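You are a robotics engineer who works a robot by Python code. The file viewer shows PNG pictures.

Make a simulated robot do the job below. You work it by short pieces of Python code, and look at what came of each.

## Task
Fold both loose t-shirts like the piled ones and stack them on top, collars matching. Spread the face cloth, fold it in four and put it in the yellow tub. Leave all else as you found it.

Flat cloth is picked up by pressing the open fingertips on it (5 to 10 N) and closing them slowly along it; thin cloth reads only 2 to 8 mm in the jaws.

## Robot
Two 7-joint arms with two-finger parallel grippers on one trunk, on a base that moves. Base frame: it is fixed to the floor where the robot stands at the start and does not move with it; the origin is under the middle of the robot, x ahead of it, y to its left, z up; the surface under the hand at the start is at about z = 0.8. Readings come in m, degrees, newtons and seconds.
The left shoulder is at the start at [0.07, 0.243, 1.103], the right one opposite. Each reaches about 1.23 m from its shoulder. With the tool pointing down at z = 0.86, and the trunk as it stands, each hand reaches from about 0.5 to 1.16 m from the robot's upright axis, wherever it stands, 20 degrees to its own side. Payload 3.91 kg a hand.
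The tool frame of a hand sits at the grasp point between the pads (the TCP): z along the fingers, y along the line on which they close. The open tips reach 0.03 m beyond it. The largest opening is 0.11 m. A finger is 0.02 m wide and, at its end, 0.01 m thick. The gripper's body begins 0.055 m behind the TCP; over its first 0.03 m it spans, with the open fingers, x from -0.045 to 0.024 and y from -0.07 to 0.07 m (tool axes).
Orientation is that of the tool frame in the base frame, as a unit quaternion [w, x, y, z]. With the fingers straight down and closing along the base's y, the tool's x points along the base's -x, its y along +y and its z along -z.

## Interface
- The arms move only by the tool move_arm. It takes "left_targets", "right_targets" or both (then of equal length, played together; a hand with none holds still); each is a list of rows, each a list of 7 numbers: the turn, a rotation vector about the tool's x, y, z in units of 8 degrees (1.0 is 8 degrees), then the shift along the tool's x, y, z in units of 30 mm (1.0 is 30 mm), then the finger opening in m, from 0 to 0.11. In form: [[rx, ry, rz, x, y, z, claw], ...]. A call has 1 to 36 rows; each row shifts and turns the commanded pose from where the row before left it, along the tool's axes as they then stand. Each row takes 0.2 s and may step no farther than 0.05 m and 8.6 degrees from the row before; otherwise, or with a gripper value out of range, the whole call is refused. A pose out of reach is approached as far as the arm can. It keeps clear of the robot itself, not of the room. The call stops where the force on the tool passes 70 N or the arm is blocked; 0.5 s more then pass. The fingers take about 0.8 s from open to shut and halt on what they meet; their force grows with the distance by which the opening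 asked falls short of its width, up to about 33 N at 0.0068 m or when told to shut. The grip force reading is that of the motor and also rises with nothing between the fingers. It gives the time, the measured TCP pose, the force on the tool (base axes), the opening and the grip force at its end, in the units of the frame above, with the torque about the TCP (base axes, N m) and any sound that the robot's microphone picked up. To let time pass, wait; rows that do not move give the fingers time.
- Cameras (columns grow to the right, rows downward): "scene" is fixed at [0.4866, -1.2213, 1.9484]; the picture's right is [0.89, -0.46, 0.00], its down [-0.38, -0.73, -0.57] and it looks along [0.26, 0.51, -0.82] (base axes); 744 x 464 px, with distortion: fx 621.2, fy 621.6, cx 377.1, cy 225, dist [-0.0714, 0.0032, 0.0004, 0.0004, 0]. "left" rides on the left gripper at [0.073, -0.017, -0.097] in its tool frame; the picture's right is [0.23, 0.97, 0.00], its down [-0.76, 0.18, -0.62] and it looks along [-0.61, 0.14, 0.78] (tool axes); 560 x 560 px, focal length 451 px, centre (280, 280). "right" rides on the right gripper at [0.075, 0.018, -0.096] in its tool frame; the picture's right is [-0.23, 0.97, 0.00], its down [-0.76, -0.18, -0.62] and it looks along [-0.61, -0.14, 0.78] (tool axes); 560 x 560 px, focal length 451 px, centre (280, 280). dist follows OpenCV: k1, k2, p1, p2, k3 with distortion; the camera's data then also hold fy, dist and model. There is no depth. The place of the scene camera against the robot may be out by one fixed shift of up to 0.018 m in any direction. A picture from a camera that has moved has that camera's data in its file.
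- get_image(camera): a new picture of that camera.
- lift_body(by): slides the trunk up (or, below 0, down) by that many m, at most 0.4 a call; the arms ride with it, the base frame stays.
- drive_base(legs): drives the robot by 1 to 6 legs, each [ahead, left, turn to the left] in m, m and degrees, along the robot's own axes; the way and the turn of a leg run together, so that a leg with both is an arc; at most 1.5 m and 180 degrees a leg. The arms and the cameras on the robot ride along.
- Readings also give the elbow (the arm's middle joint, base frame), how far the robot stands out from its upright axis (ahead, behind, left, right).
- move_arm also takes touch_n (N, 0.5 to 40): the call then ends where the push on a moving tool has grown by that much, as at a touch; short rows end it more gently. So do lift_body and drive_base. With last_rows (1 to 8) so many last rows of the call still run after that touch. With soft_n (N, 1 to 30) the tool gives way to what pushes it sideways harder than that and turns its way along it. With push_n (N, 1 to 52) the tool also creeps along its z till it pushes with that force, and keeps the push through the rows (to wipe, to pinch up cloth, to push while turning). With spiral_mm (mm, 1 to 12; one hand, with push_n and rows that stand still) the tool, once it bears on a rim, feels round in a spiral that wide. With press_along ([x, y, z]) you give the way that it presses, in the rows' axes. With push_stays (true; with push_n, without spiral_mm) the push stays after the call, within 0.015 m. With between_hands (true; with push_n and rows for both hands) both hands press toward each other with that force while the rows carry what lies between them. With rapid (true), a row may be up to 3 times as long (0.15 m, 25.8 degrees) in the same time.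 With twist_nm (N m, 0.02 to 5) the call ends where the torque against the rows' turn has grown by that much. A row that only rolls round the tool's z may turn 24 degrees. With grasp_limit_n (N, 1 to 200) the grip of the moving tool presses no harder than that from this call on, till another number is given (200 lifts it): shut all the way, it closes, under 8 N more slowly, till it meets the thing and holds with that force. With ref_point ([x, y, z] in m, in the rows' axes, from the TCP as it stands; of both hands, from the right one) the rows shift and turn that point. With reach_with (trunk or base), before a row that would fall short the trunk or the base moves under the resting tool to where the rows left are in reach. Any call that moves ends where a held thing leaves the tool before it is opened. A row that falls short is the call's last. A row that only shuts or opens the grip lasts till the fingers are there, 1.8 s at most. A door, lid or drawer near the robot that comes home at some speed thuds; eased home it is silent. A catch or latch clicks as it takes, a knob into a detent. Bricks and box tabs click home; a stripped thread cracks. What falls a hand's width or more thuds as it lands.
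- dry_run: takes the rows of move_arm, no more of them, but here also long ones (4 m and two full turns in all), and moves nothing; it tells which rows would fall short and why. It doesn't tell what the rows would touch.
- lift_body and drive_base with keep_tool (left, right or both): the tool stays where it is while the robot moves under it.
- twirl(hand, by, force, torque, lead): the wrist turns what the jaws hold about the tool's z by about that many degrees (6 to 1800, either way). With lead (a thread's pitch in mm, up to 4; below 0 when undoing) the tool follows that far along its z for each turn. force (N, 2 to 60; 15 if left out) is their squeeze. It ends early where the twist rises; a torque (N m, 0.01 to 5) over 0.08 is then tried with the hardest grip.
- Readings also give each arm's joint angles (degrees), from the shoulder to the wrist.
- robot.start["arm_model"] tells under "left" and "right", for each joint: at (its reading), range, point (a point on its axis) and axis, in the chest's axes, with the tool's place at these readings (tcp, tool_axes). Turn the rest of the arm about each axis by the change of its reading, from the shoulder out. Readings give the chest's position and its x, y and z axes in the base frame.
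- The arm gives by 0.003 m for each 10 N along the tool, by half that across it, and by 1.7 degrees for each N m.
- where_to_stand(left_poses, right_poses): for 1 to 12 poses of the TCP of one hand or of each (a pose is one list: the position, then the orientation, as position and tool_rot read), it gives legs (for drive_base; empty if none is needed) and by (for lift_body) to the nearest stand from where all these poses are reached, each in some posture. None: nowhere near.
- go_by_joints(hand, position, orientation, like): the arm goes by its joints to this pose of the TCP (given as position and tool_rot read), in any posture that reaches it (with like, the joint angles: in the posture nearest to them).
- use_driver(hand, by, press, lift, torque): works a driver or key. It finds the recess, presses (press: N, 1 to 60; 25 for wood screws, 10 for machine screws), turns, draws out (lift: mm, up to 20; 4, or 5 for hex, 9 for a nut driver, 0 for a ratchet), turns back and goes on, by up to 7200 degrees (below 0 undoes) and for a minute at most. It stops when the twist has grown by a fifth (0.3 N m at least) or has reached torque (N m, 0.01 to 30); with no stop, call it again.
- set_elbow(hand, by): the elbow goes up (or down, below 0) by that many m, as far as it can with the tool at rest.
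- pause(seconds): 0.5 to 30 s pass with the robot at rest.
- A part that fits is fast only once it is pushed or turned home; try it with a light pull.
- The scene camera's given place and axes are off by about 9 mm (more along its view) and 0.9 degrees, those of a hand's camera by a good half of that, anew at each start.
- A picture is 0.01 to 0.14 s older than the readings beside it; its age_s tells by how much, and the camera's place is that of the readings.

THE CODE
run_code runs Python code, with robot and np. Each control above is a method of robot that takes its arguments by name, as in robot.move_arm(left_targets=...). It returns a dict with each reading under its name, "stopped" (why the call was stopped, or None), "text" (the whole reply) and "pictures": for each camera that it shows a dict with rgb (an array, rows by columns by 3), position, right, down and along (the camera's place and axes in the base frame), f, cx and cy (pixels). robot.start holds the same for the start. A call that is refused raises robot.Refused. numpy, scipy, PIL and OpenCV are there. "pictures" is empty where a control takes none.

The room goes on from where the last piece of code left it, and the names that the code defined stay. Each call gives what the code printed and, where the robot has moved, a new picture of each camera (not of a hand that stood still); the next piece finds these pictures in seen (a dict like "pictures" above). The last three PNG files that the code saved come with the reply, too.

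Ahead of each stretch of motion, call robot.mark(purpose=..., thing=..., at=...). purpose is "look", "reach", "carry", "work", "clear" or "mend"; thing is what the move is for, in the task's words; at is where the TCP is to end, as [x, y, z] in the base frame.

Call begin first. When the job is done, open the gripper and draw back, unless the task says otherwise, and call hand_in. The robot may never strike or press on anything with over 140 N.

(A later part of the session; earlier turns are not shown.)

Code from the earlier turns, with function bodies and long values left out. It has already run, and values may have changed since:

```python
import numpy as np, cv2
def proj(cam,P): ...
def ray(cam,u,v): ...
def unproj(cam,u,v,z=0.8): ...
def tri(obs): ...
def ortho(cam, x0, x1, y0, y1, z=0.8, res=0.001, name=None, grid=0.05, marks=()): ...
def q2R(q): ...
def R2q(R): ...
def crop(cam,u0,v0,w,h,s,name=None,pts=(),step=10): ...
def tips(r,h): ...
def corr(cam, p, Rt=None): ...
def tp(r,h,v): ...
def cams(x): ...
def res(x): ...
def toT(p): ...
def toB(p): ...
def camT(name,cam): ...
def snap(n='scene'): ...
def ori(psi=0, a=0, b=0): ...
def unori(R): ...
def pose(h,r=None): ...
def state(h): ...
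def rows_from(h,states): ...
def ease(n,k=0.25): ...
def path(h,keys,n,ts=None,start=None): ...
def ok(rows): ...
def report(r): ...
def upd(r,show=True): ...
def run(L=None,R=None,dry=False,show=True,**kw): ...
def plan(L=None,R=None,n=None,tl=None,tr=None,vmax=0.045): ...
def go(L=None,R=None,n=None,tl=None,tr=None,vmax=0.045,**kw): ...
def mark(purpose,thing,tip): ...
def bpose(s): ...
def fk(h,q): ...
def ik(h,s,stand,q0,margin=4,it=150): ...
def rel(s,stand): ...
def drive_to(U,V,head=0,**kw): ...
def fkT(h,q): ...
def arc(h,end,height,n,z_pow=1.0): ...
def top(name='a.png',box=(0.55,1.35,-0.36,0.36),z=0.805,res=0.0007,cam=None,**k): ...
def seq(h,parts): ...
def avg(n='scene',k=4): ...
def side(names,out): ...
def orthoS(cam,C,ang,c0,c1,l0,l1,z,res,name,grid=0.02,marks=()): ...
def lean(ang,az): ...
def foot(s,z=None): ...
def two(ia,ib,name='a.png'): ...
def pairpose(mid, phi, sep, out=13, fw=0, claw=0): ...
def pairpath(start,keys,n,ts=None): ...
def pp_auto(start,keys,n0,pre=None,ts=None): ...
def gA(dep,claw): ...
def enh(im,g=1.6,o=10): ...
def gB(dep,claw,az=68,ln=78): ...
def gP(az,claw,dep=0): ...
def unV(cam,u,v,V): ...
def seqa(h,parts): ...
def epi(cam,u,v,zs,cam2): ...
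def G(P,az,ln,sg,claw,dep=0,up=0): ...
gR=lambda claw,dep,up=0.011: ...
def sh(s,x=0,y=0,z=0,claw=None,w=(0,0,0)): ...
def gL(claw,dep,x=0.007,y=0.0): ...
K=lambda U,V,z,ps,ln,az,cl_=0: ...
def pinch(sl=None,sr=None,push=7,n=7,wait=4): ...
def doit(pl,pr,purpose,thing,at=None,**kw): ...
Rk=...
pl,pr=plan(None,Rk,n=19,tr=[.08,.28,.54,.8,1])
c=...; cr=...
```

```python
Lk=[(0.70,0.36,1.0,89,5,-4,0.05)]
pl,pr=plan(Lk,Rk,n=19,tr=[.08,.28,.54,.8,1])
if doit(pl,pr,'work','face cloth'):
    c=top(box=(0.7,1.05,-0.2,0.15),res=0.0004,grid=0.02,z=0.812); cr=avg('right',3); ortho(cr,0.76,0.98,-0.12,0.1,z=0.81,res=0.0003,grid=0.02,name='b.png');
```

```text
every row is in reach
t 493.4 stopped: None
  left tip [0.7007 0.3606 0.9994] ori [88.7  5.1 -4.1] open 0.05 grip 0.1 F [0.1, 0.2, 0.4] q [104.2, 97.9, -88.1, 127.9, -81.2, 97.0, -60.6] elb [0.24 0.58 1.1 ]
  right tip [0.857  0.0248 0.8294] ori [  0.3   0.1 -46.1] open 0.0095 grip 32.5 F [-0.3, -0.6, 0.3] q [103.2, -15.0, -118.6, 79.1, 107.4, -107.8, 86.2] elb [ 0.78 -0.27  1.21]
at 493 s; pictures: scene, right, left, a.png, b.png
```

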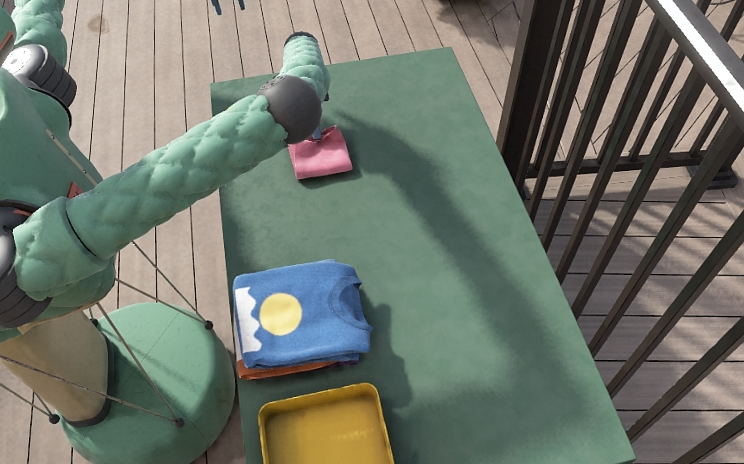

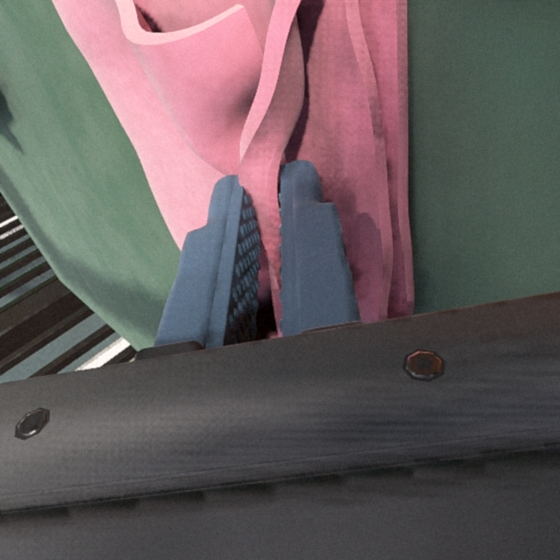

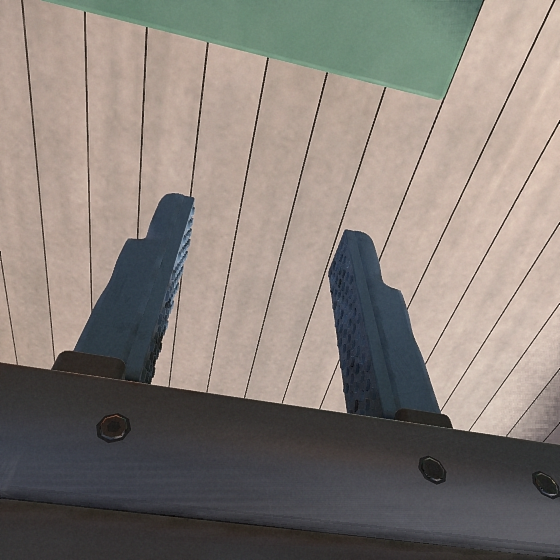

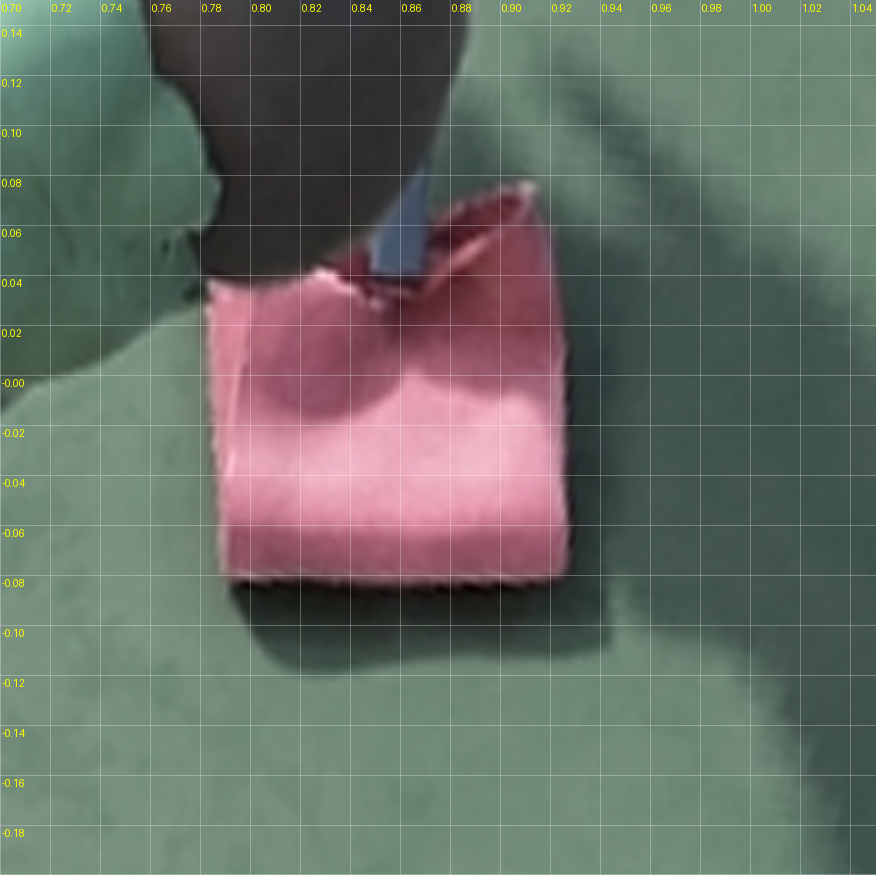

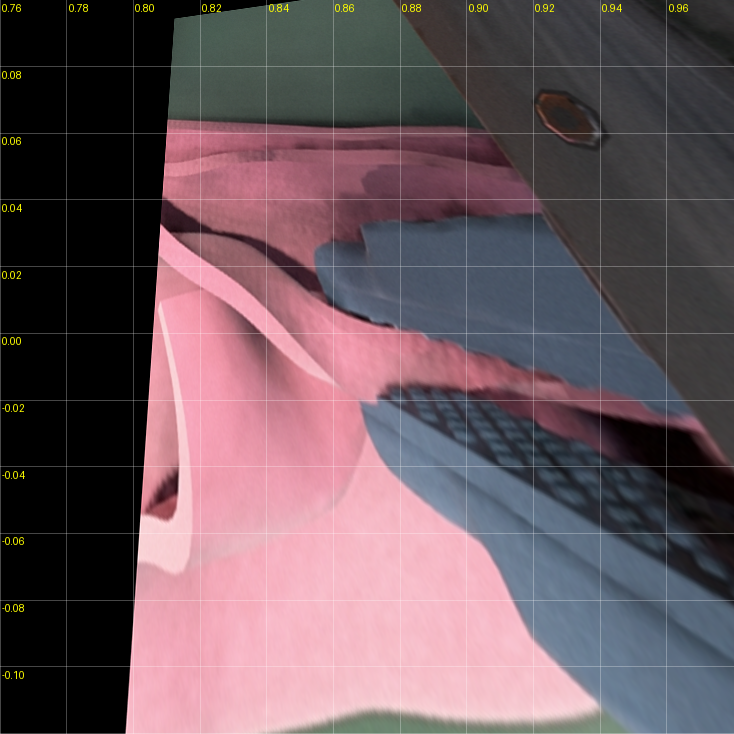

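```python
pr=seq('right',[([(0.857,0.029,0.825,0,0,-46,0)],2),([(0.857,0.031,0.828,0,0,-43,0.028)],3),([(0.857,0.046,0.8235,0,0,-22,0.028),(0.857,0.067,0.8205,0,0,-6,0.028),(0.857,0.083,0.823,0,0,-2,0.028),(0.857,0.07,0.875,0,0,0,0.034),(0.857,-0.02,0.895,0,0,6,0.04),(0.857,-0.066,0.87,0,0,10,0.042)],22)])
if doit(None,pr,'work','face cloth'):
    c=top(box=(0.7,1.05,-0.2,0.15),res=0.0004,grid=0.02,z=0.815); cr=avg('right',3); ortho(cr,0.76,0.98,-0.12,0.1,z=0.816,res=0.0003,grid=0.02,name='b.png');
```

```text
every row is in reach
t 499.2 stopped: None
  left tip [0.7008 0.3607 0.9996] ori [88.7  5.1 -4.1] open 0.05 grip 0.0 F [-0.1, 0.5, 0.4] q [104.1, 98.1, -88.2, 127.7, -81.2, 96.9, -61.0] elb [0.24 0.58 1.1 ]
  right tip [ 0.857  -0.0664  0.8699] ori [-0.3  0.1 10. ] open 0.0405 grip 0.1 F [-0.2, -0.7, 0.6] q [100.3, 20.6, -103.3, 109.9, 95.8, -67.5, 88.0] elb [ 0.79 -0.6   1.2 ]
at 499 s; pictures: scene, right, a.png, b.png
```

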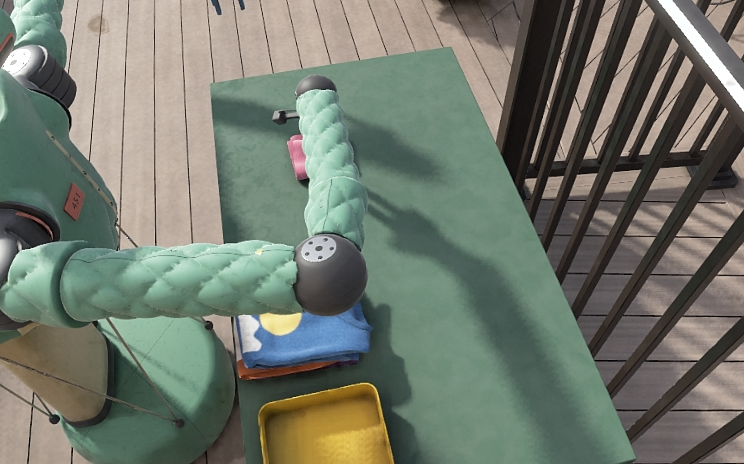

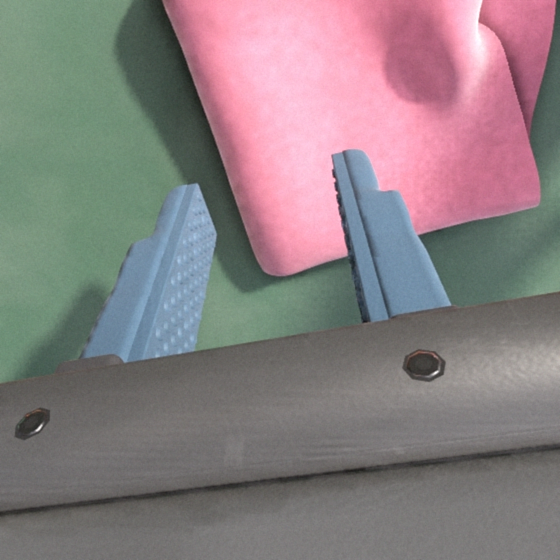

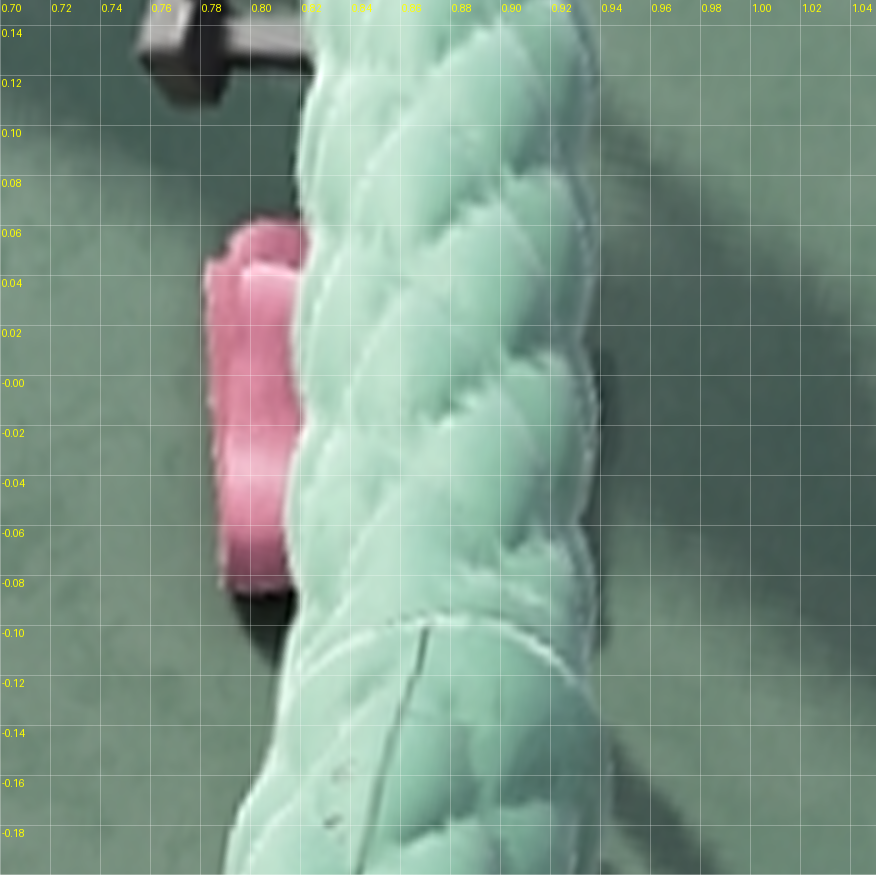

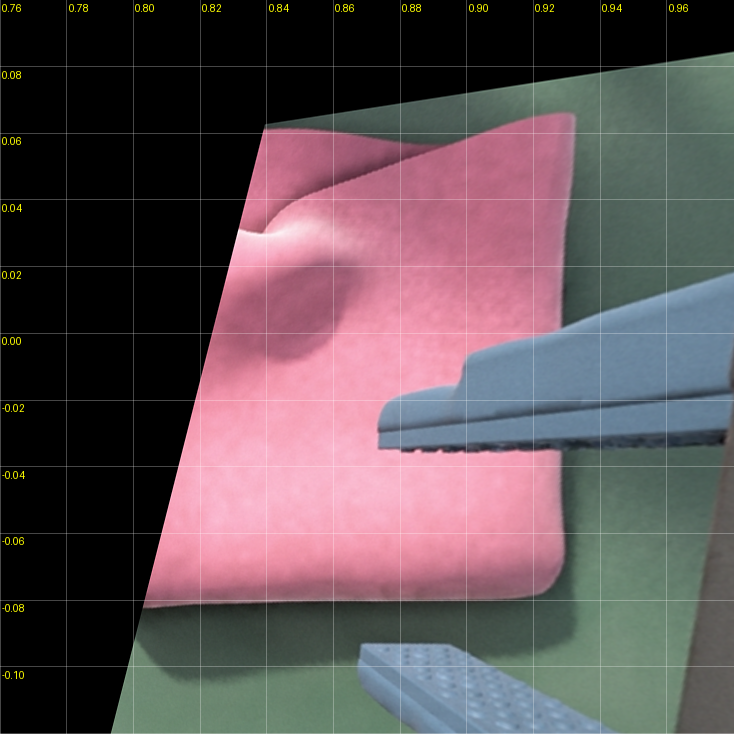

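```python
c=avg(k=10); cr=avg('right',6)
two(enh(crop(c,280,125,35,65,14,step=5),1.3,30),enh(crop(cr,360,0,200,230,4,step=20),1.5,60),'a.png')
for uv in[(479,22),(490,30),(481,0)]:
    print(uv,[(np.round(unproj(cr,*uv,z),3).tolist(),np.round(proj(c,unproj(cr,*uv,z)[None])[0],1).tolist()) for z in(0.82,0.83,0.84)])
```

```text
(479, 22) [([0.838, 0.028, 0.82], [309.1, 140.7]), ([0.835, 0.023, 0.83], [308.1, 139.7]), ([0.832, 0.017, 0.84], [306.9, 138.7])]
(490, 30) [([0.842, 0.033, 0.82], [310.4, 139.2]), ([0.839, 0.027, 0.83], [309.3, 138.2]), ([0.836, 0.021, 0.84], [308.1, 137.3])]
(481, 0) [([0.831, 0.029, 0.82], [306.3, 141.1]), ([0.828, 0.023, 0.83], [305.3, 140.0]), ([0.826, 0.018, 0.84], [304.4, 139.0])]
at 499 s; pictures: a.png
```

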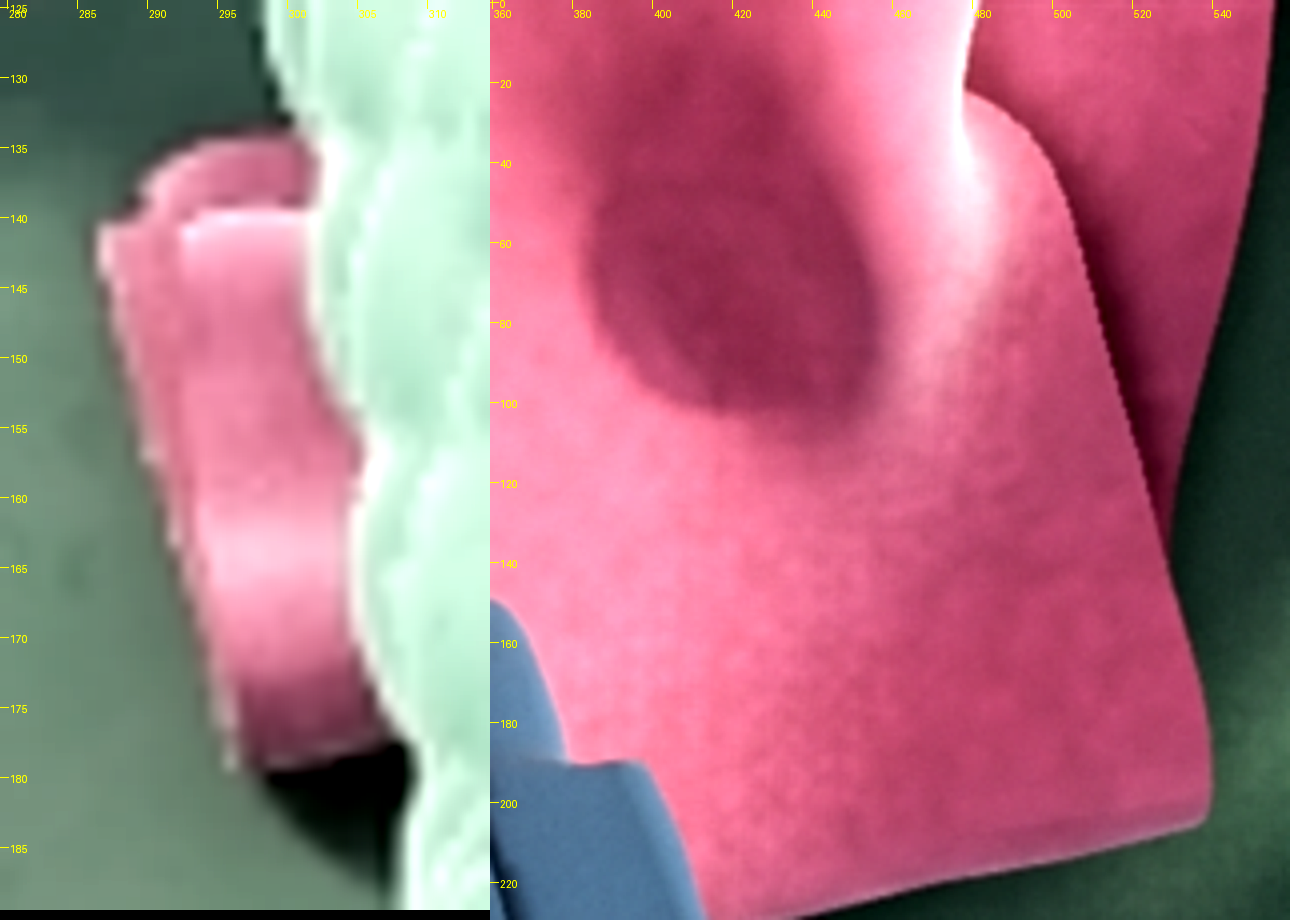

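```python
mark('reach','face cloth',(0.857,-0.066,0.815))
go(R=[(0.857,-0.0665,0.8165,0,0,11,0.038)],n=6,show=False)
mark('work','face cloth',(0.857,-0.05,0.811))
r=pinch(sr=+1,push=7,n=6,wait=3)
cr=avg('right',2); enh(crop(cr,140,0,420,330,2.5,step=20),1.2,20).save('a.png')
ortho(avg(k=3),0.58,0.92,-0.9,-0.58,z=0.87,res=0.0005,grid=0.02,name='b.png');
```

```text
t 503.4 stopped: None
  left tip [0.7007 0.3608 0.9996] ori [88.7  5.1 -4.1] open 0.05 grip 0.0 F [0.0, 0.4, 0.6] q [104.2, 98.1, -88.2, 127.6, -81.1, 97.0, -61.0] elb [0.24 0.58 1.1 ]
  right tip [ 0.857  -0.0486  0.8117] ori [ 0.1 -0.1 11.1] open 0.0102 grip 30.8 F [-0.8, -2.0, 6.6] q [96.4, 18.6, -105.4, 108.1, 91.7, -64.1, 88.6] elb [ 0.8  -0.58  1.16]
at 503 s; pictures: scene, right, a.png, b.png
```

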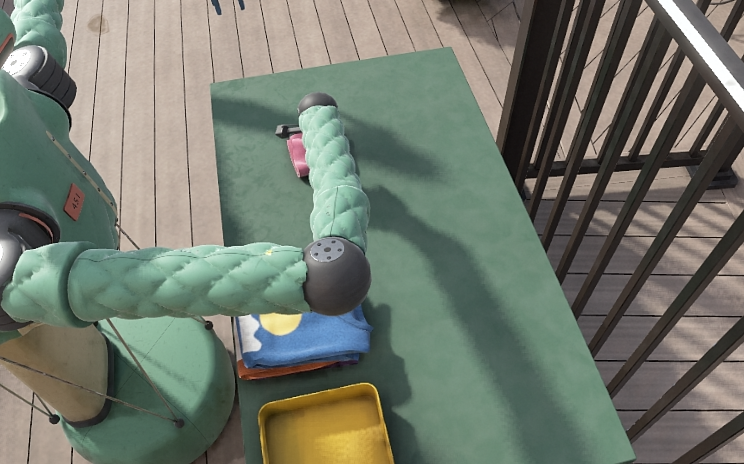

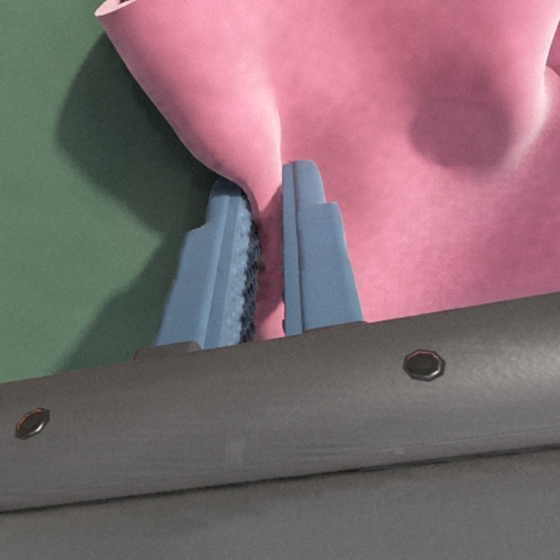

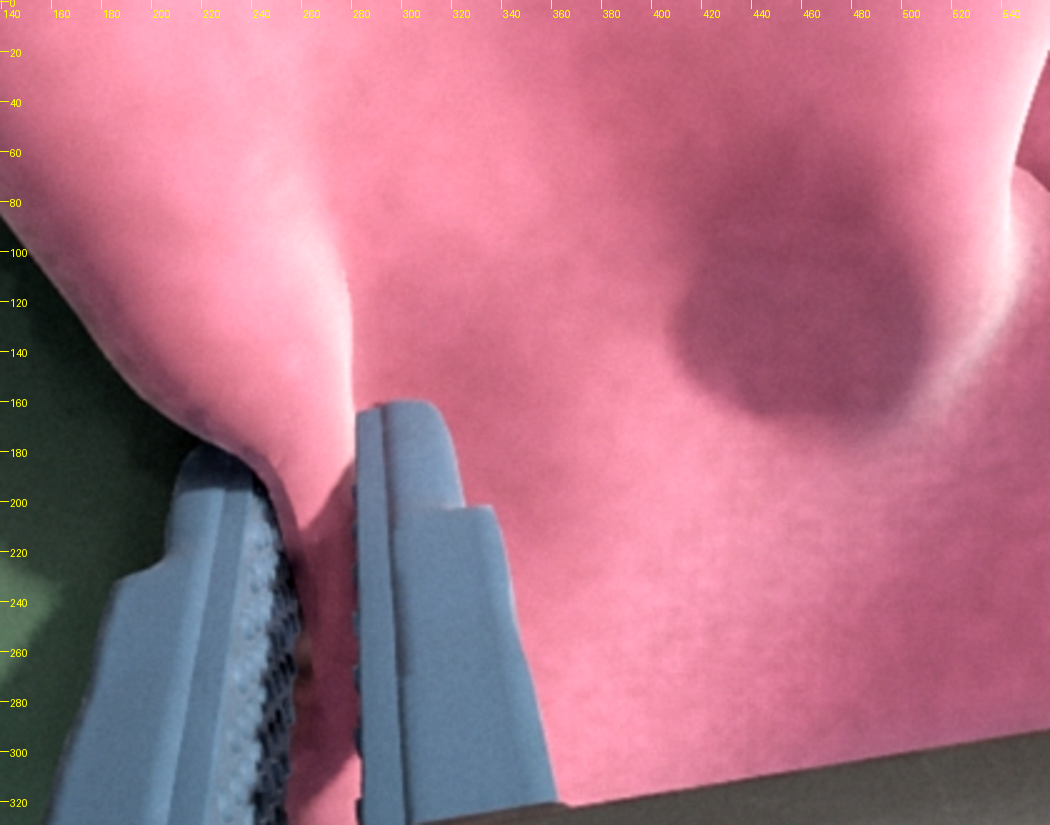

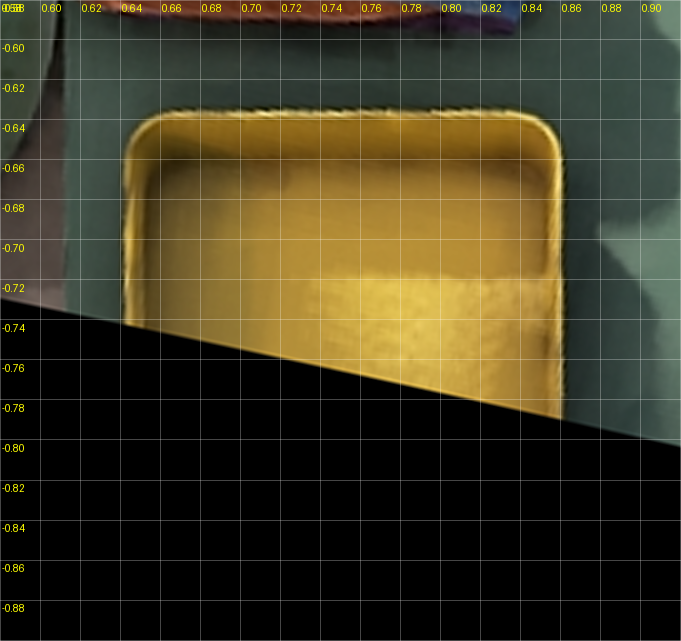

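```python
Rk=[(0.857,-0.05,0.87,0,0,8,0),(0.86,-0.12,0.99,0,0,4,0),(0.85,-0.32,1.06,0,2,2,0),(0.80,-0.58,1.06,0,2,0,0),(0.752,-0.75,1.01,0,0,0,0)]
pl,pr=plan(None,Rk,n=28)
if doit(None,pr,'carry','face cloth',(0.752,-0.71,0.825)):
    c=avg(k=3); cr=avg('right',3); ortho(cr,0.58,0.95,-0.92,-0.58,z=0.87,res=0.0005,grid=0.02,name='b.png');
```

```text
every row is in reach
t 509.7 stopped: None
  left tip [0.7008 0.3597 1.0001] ori [88.7  5.1 -4.1] open 0.05 grip 0.1 F [0.2, 0.0, 0.6] q [103.9, 98.0, -88.4, 127.1, -81.2, 96.7, -61.5] elb [0.24 0.58 1.1 ]
  right tip [ 0.7502 -0.7503  1.0069] ori [0.1 0.2 0.3] open 0.0099 grip 28.9 F [-0.2, -0.4, -0.1] q [112.7, 90.5, -98.0, 122.0, 97.7, -102.0, 32.6] elb [ 0.31 -0.98  1.12]
at 510 s; pictures: scene, right, b.png
```

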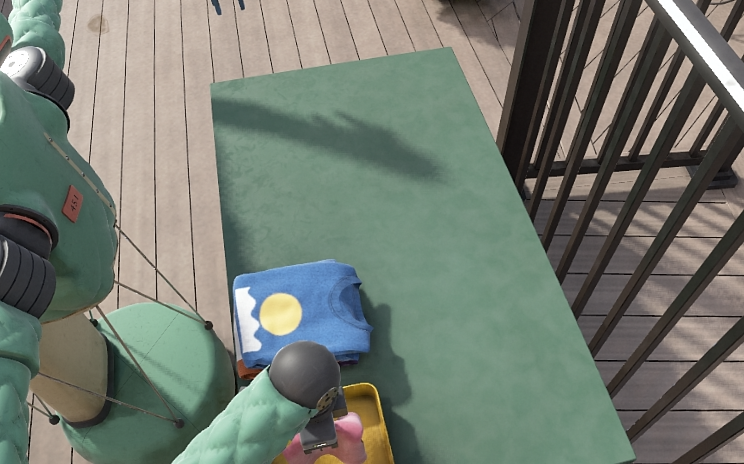

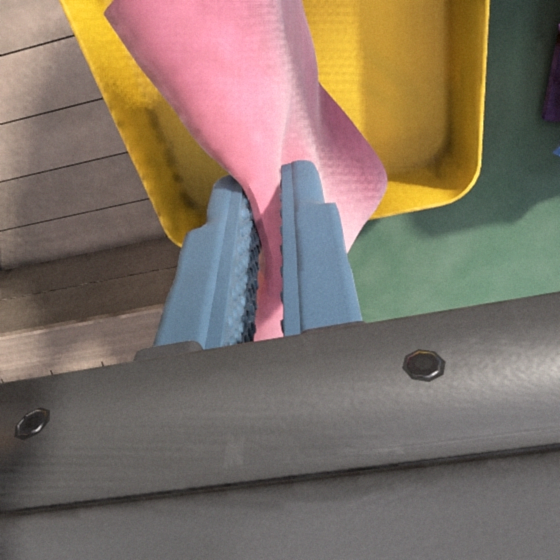

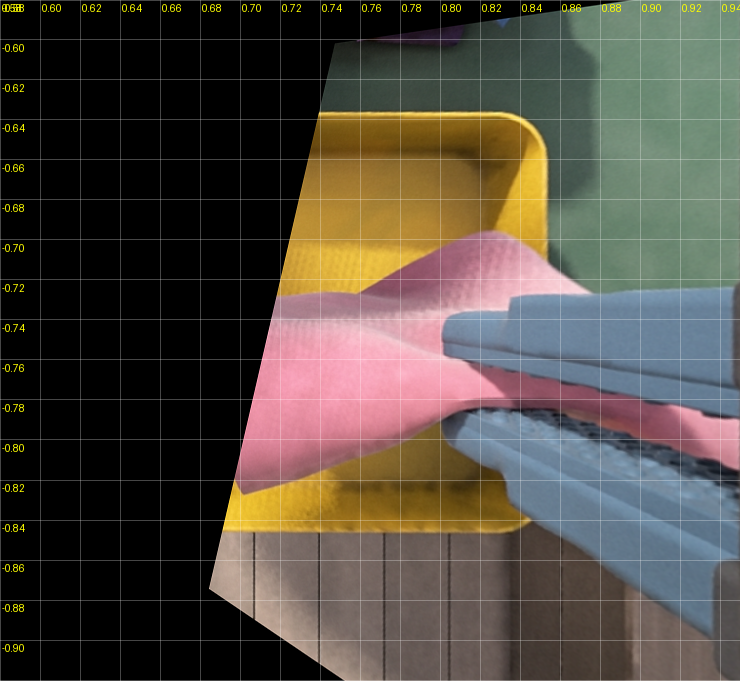

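```python
Rk=[(0.751,-0.69,0.955,0,0,0,0),(0.751,-0.688,0.905,0,0,5,0),(0.751,-0.733,0.875,0,0,15,0),(0.751,-0.767,0.845,0,0,24,0),(0.751,-0.782,0.825,0,0,28,0)]
pl,pr=plan(None,Rk,n=18)
if doit(None,pr,'carry','face cloth'):
    cr=avg('right',3); ortho(cr,0.62,0.9,-0.88,-0.6,z=0.818,res=0.0004,grid=0.02,name='b.png');
```

```text
every row is in reach
t 514.8 stopped: None
  left tip [0.7007 0.3594 1.0003] ori [88.7  5.1 -4.1] open 0.05 grip 0.1 F [0.0, 0.3, 0.5] q [104.9, 97.8, -88.6, 126.9, -80.8, 97.4, -61.3] elb [0.24 0.58 1.1 ]
  right tip [ 0.75   -0.7824  0.8247] ori [ 0.1 -0.  27.9] open 0.0099 grip 29.7 F [0.1, -0.4, 1.2] q [102.0, 96.6, -109.9, 111.5, 113.3, -76.4, 10.6] elb [ 0.26 -0.98  1.09]
at 515 s; pictures: scene, right, b.png
```

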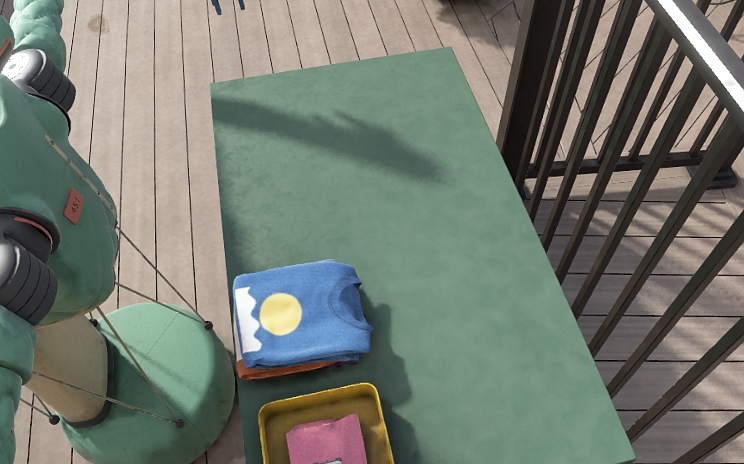

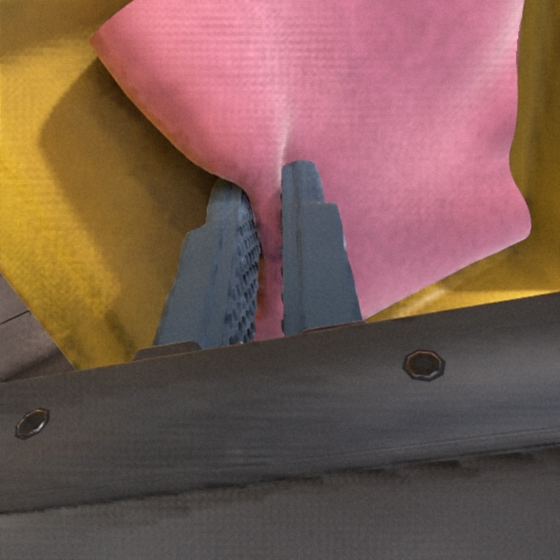

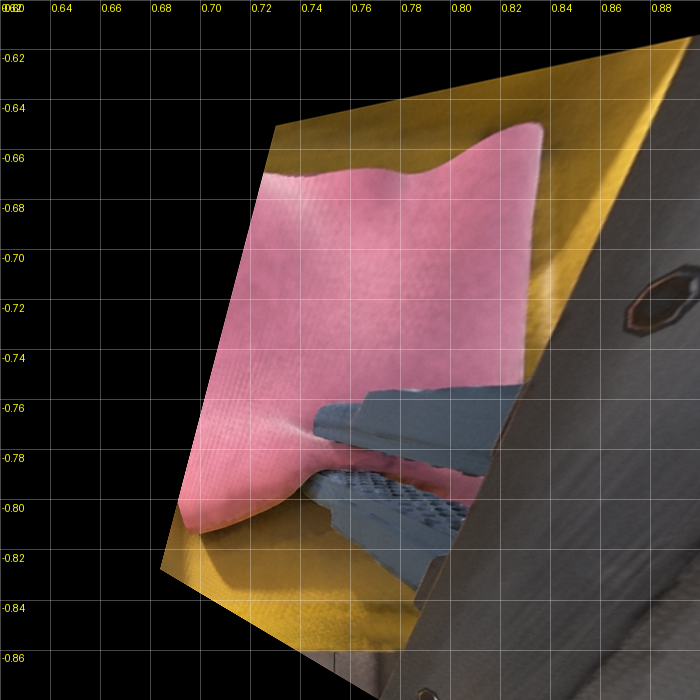

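```python
pr=seq('right',[([(0.75,-0.784,0.828,0,0,26,0.028)],3),([(0.75,-0.794,0.827,0,0,13,0.028),(0.75,-0.803,0.829,0,0,3,0.028),(0.75,-0.80,0.87,0,0,0,0.028),(0.755,-0.775,0.95,0,0,0,0.04),(0.765,-0.75,1.0,0,0,0,0.06)],16)])
if doit(None,pr,'clear','face cloth'):
    cr=avg('right',4); c=avg(k=4); two(enh(crop(cr,60,0,440,300,2.2,step=20),1.2,20),enh(crop(c,250,370,150,94,5.5,step=20),1.2,10),'a.png'); ortho(cr,0.62,0.9,-0.88,-0.6,z=0.82,res=0.0004,grid=0.02,name='b.png');
```

```text
every row is in reach
t 518.9 stopped: None
  left tip [0.7008 0.3598 1.0001] ori [88.7  5.1 -4.1] open 0.05 grip 0.0 F [0.1, 0.1, 0.5] q [104.9, 97.8, -88.5, 126.9, -80.8, 97.4, -61.3] elb [0.24 0.58 1.1 ]
  right tip [ 0.7661 -0.7494  0.9998] ori [-0.4  0.  -0.3] open 0.0602 grip 0.1 F [0.1, -0.7, 0.2] q [105.1, 88.7, -91.1, 120.4, 97.1, -101.8, 33.1] elb [ 0.33 -0.98  1.12]
at 519 s; pictures: scene, right, a.png, b.png
```

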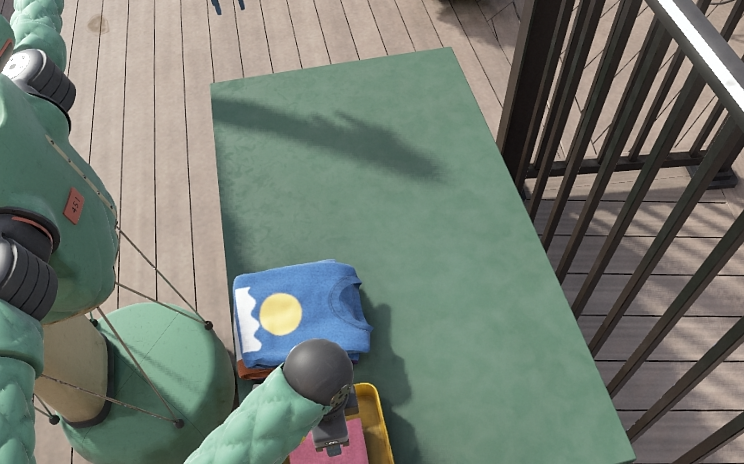

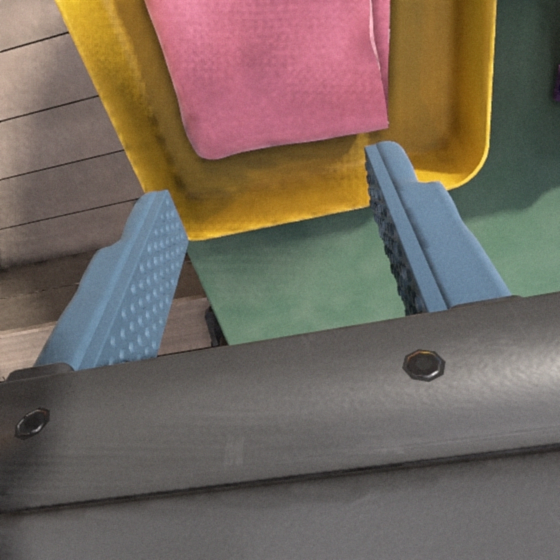

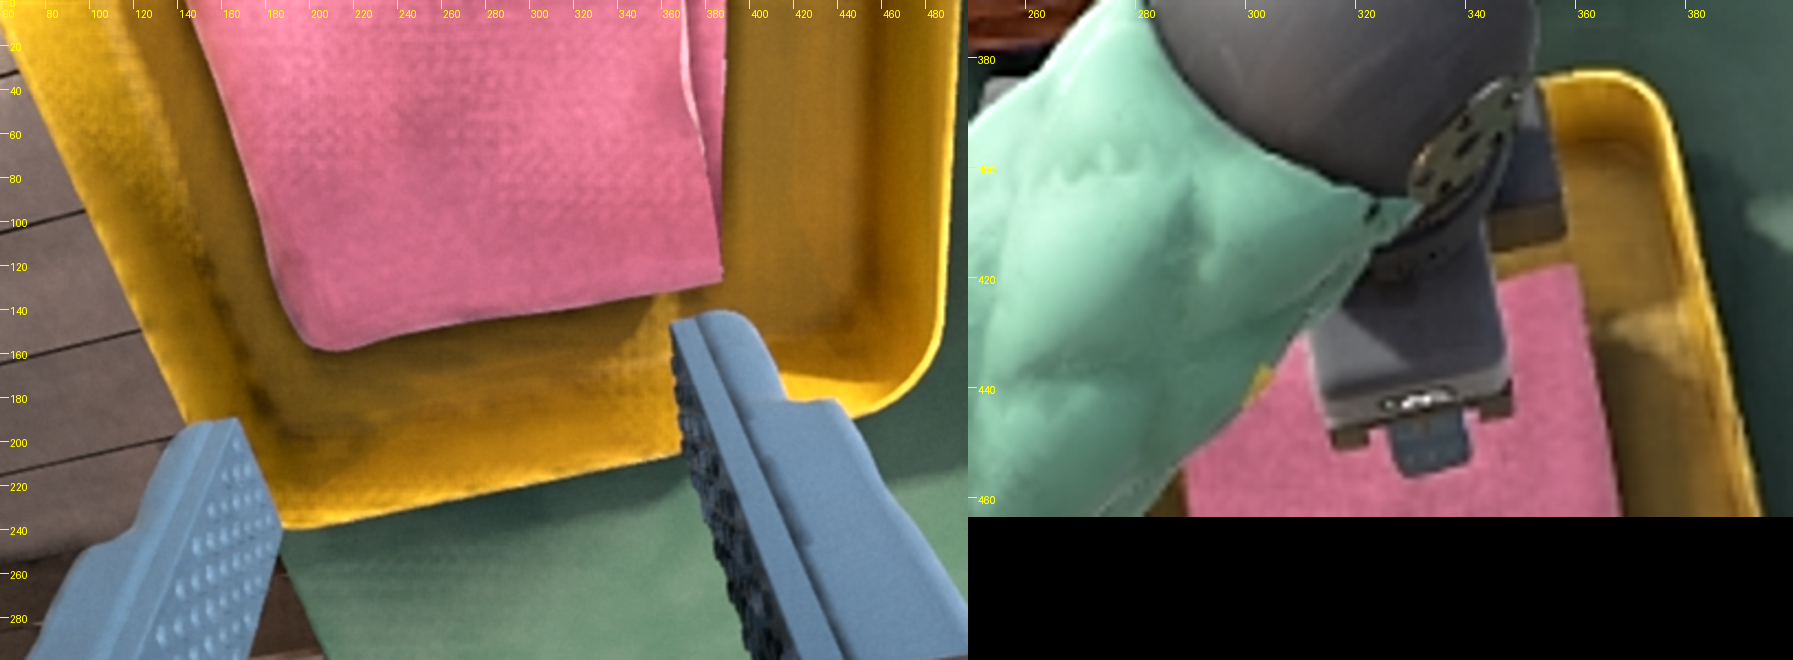

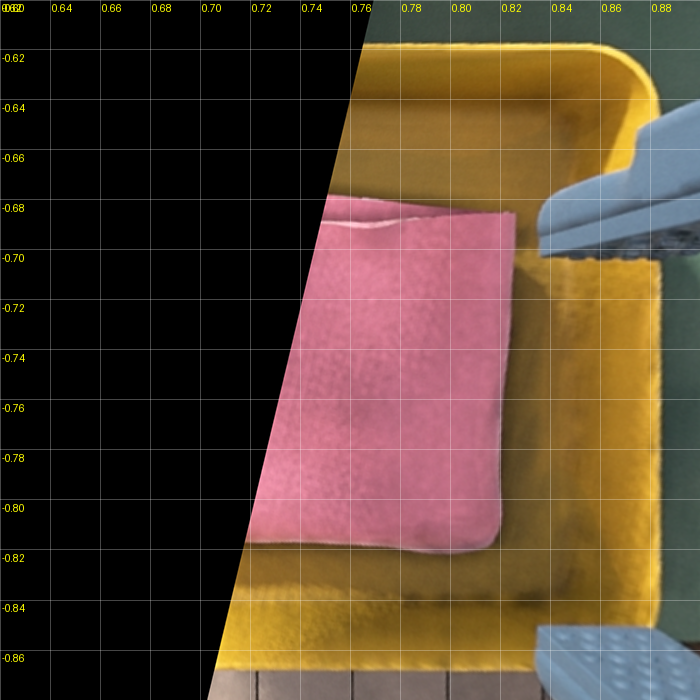

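```python
pl,pr=plan(None,[(0.575,-0.82,1.08,0,15,0,0.08)],n=10)
if doit(None,pr,'clear','face cloth'):
    cr=avg('right',4); c=avg(k=8)
    enh(crop(c,215,240,200,224,5,step=20),1.15,8).save('a.png'); enh(crop(cr,60,0,500,330,2.4,step=20),1.15,10).save('b.png')
    ortho(c,0.55,0.95,-0.66,-0.3,z=0.885,res=0.0005,name='c.png');
```

```text
every row is in reach
t 521.5 stopped: None
  left tip [0.7011 0.3597 1.    ] ori [88.7  5.1 -4.1] open 0.05 grip 0.0 F [0.2, 0.2, 0.5] q [104.8, 97.6, -88.7, 126.7, -80.9, 97.4, -61.3] elb [0.24 0.58 1.1 ]
  right tip [ 0.5755 -0.8208  1.0805] ori [ 0.2 15.   0.3] open 0.0792 grip 0.2 F [-0.1, -0.8, 0.3] q [108.1, 114.7, -75.2, 132.8, 101.3, -103.6, 19.5] elb [ 0.1  -0.95  1.05]
at 522 s; pictures: scene, right, a.png, b.png, c.png
```

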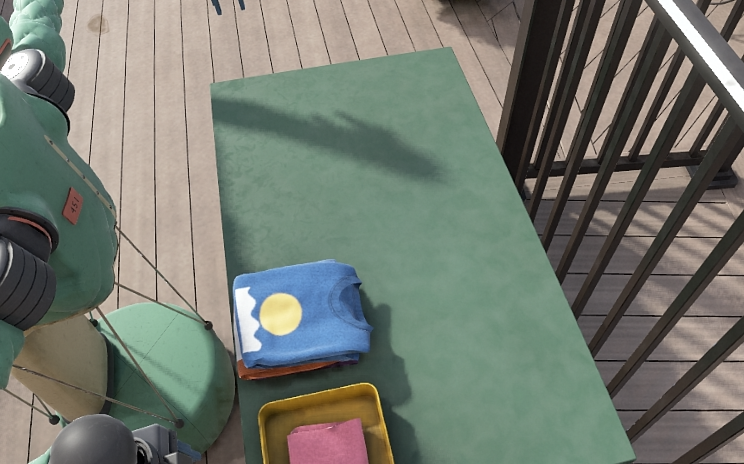

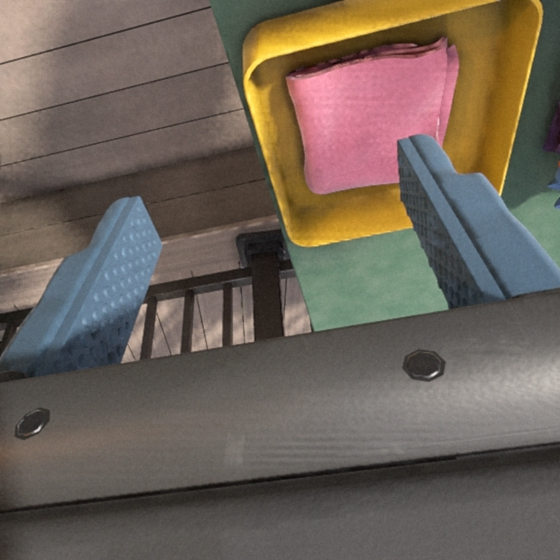

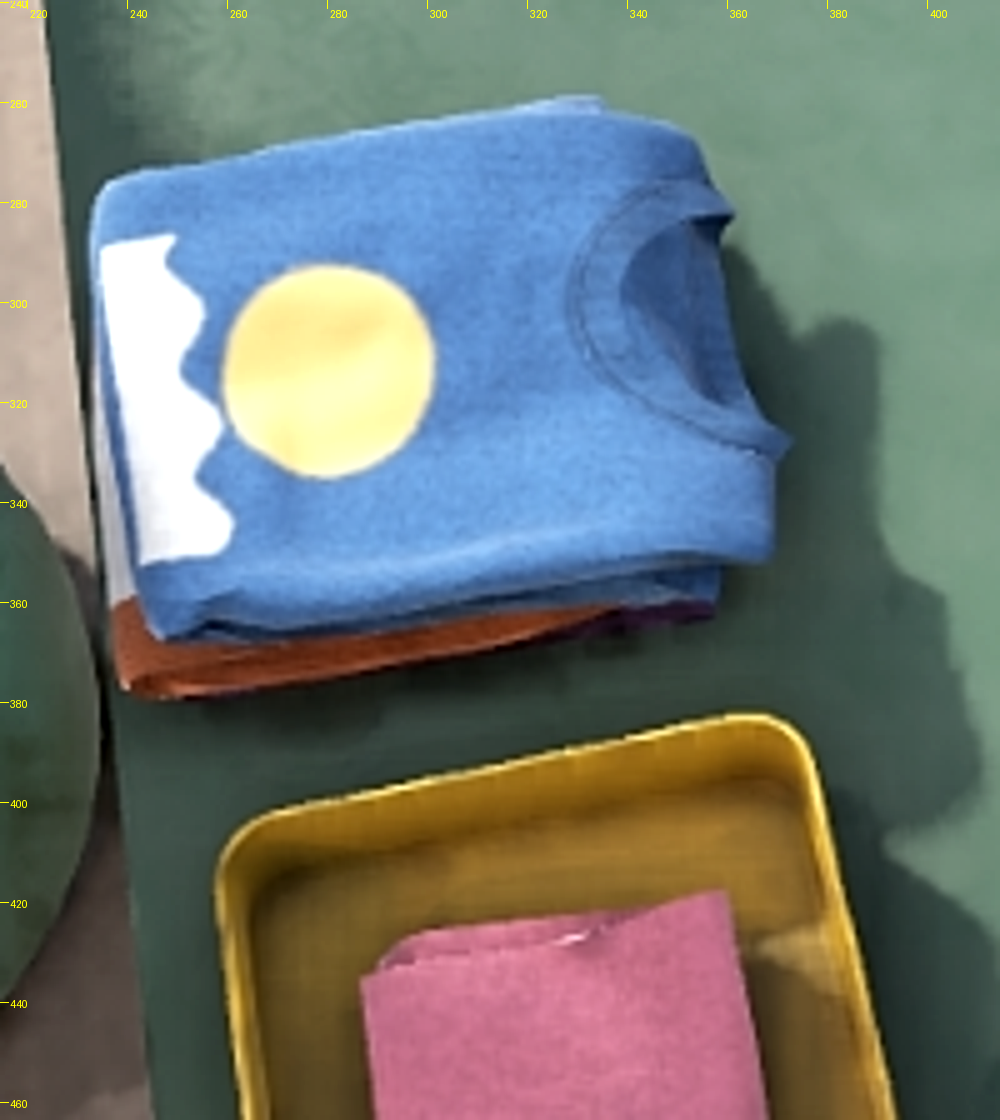

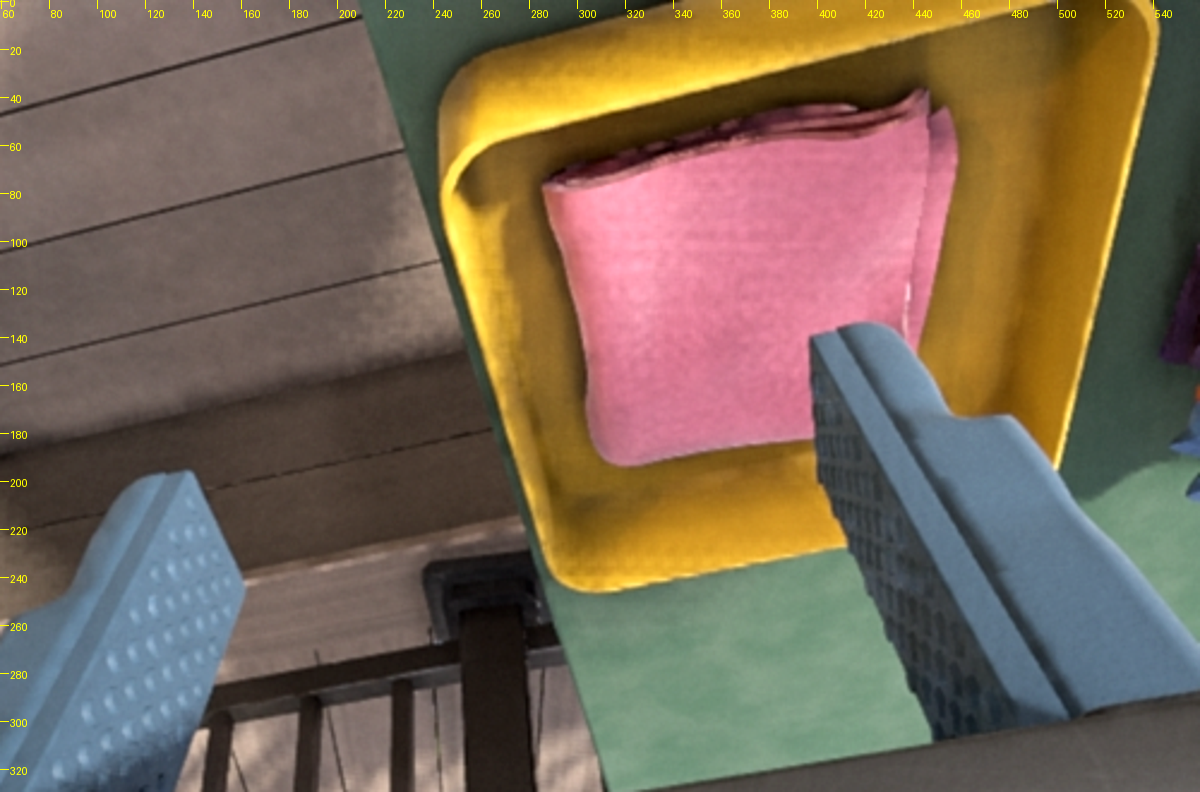

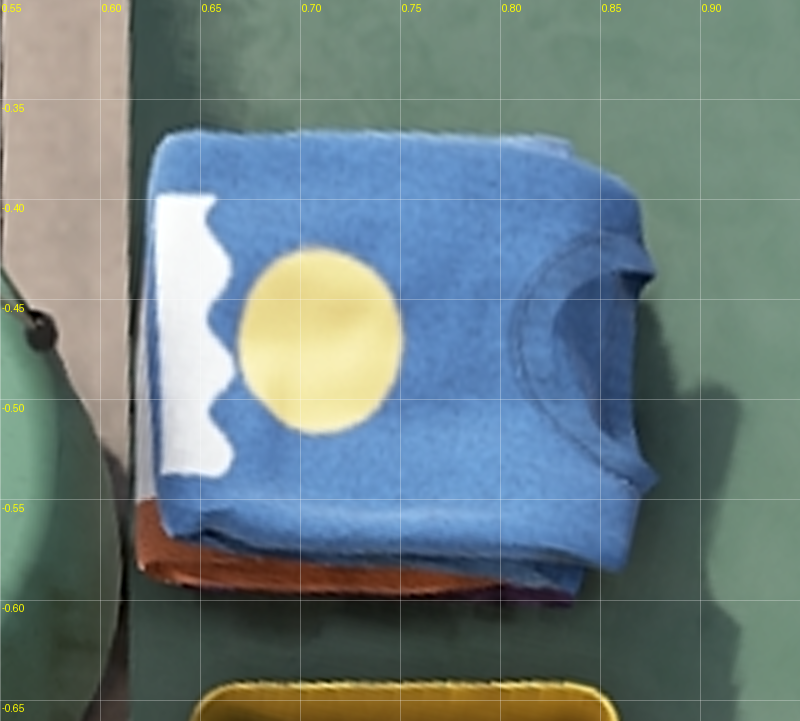

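Request:
hand_in()

```text
Handed in.
```

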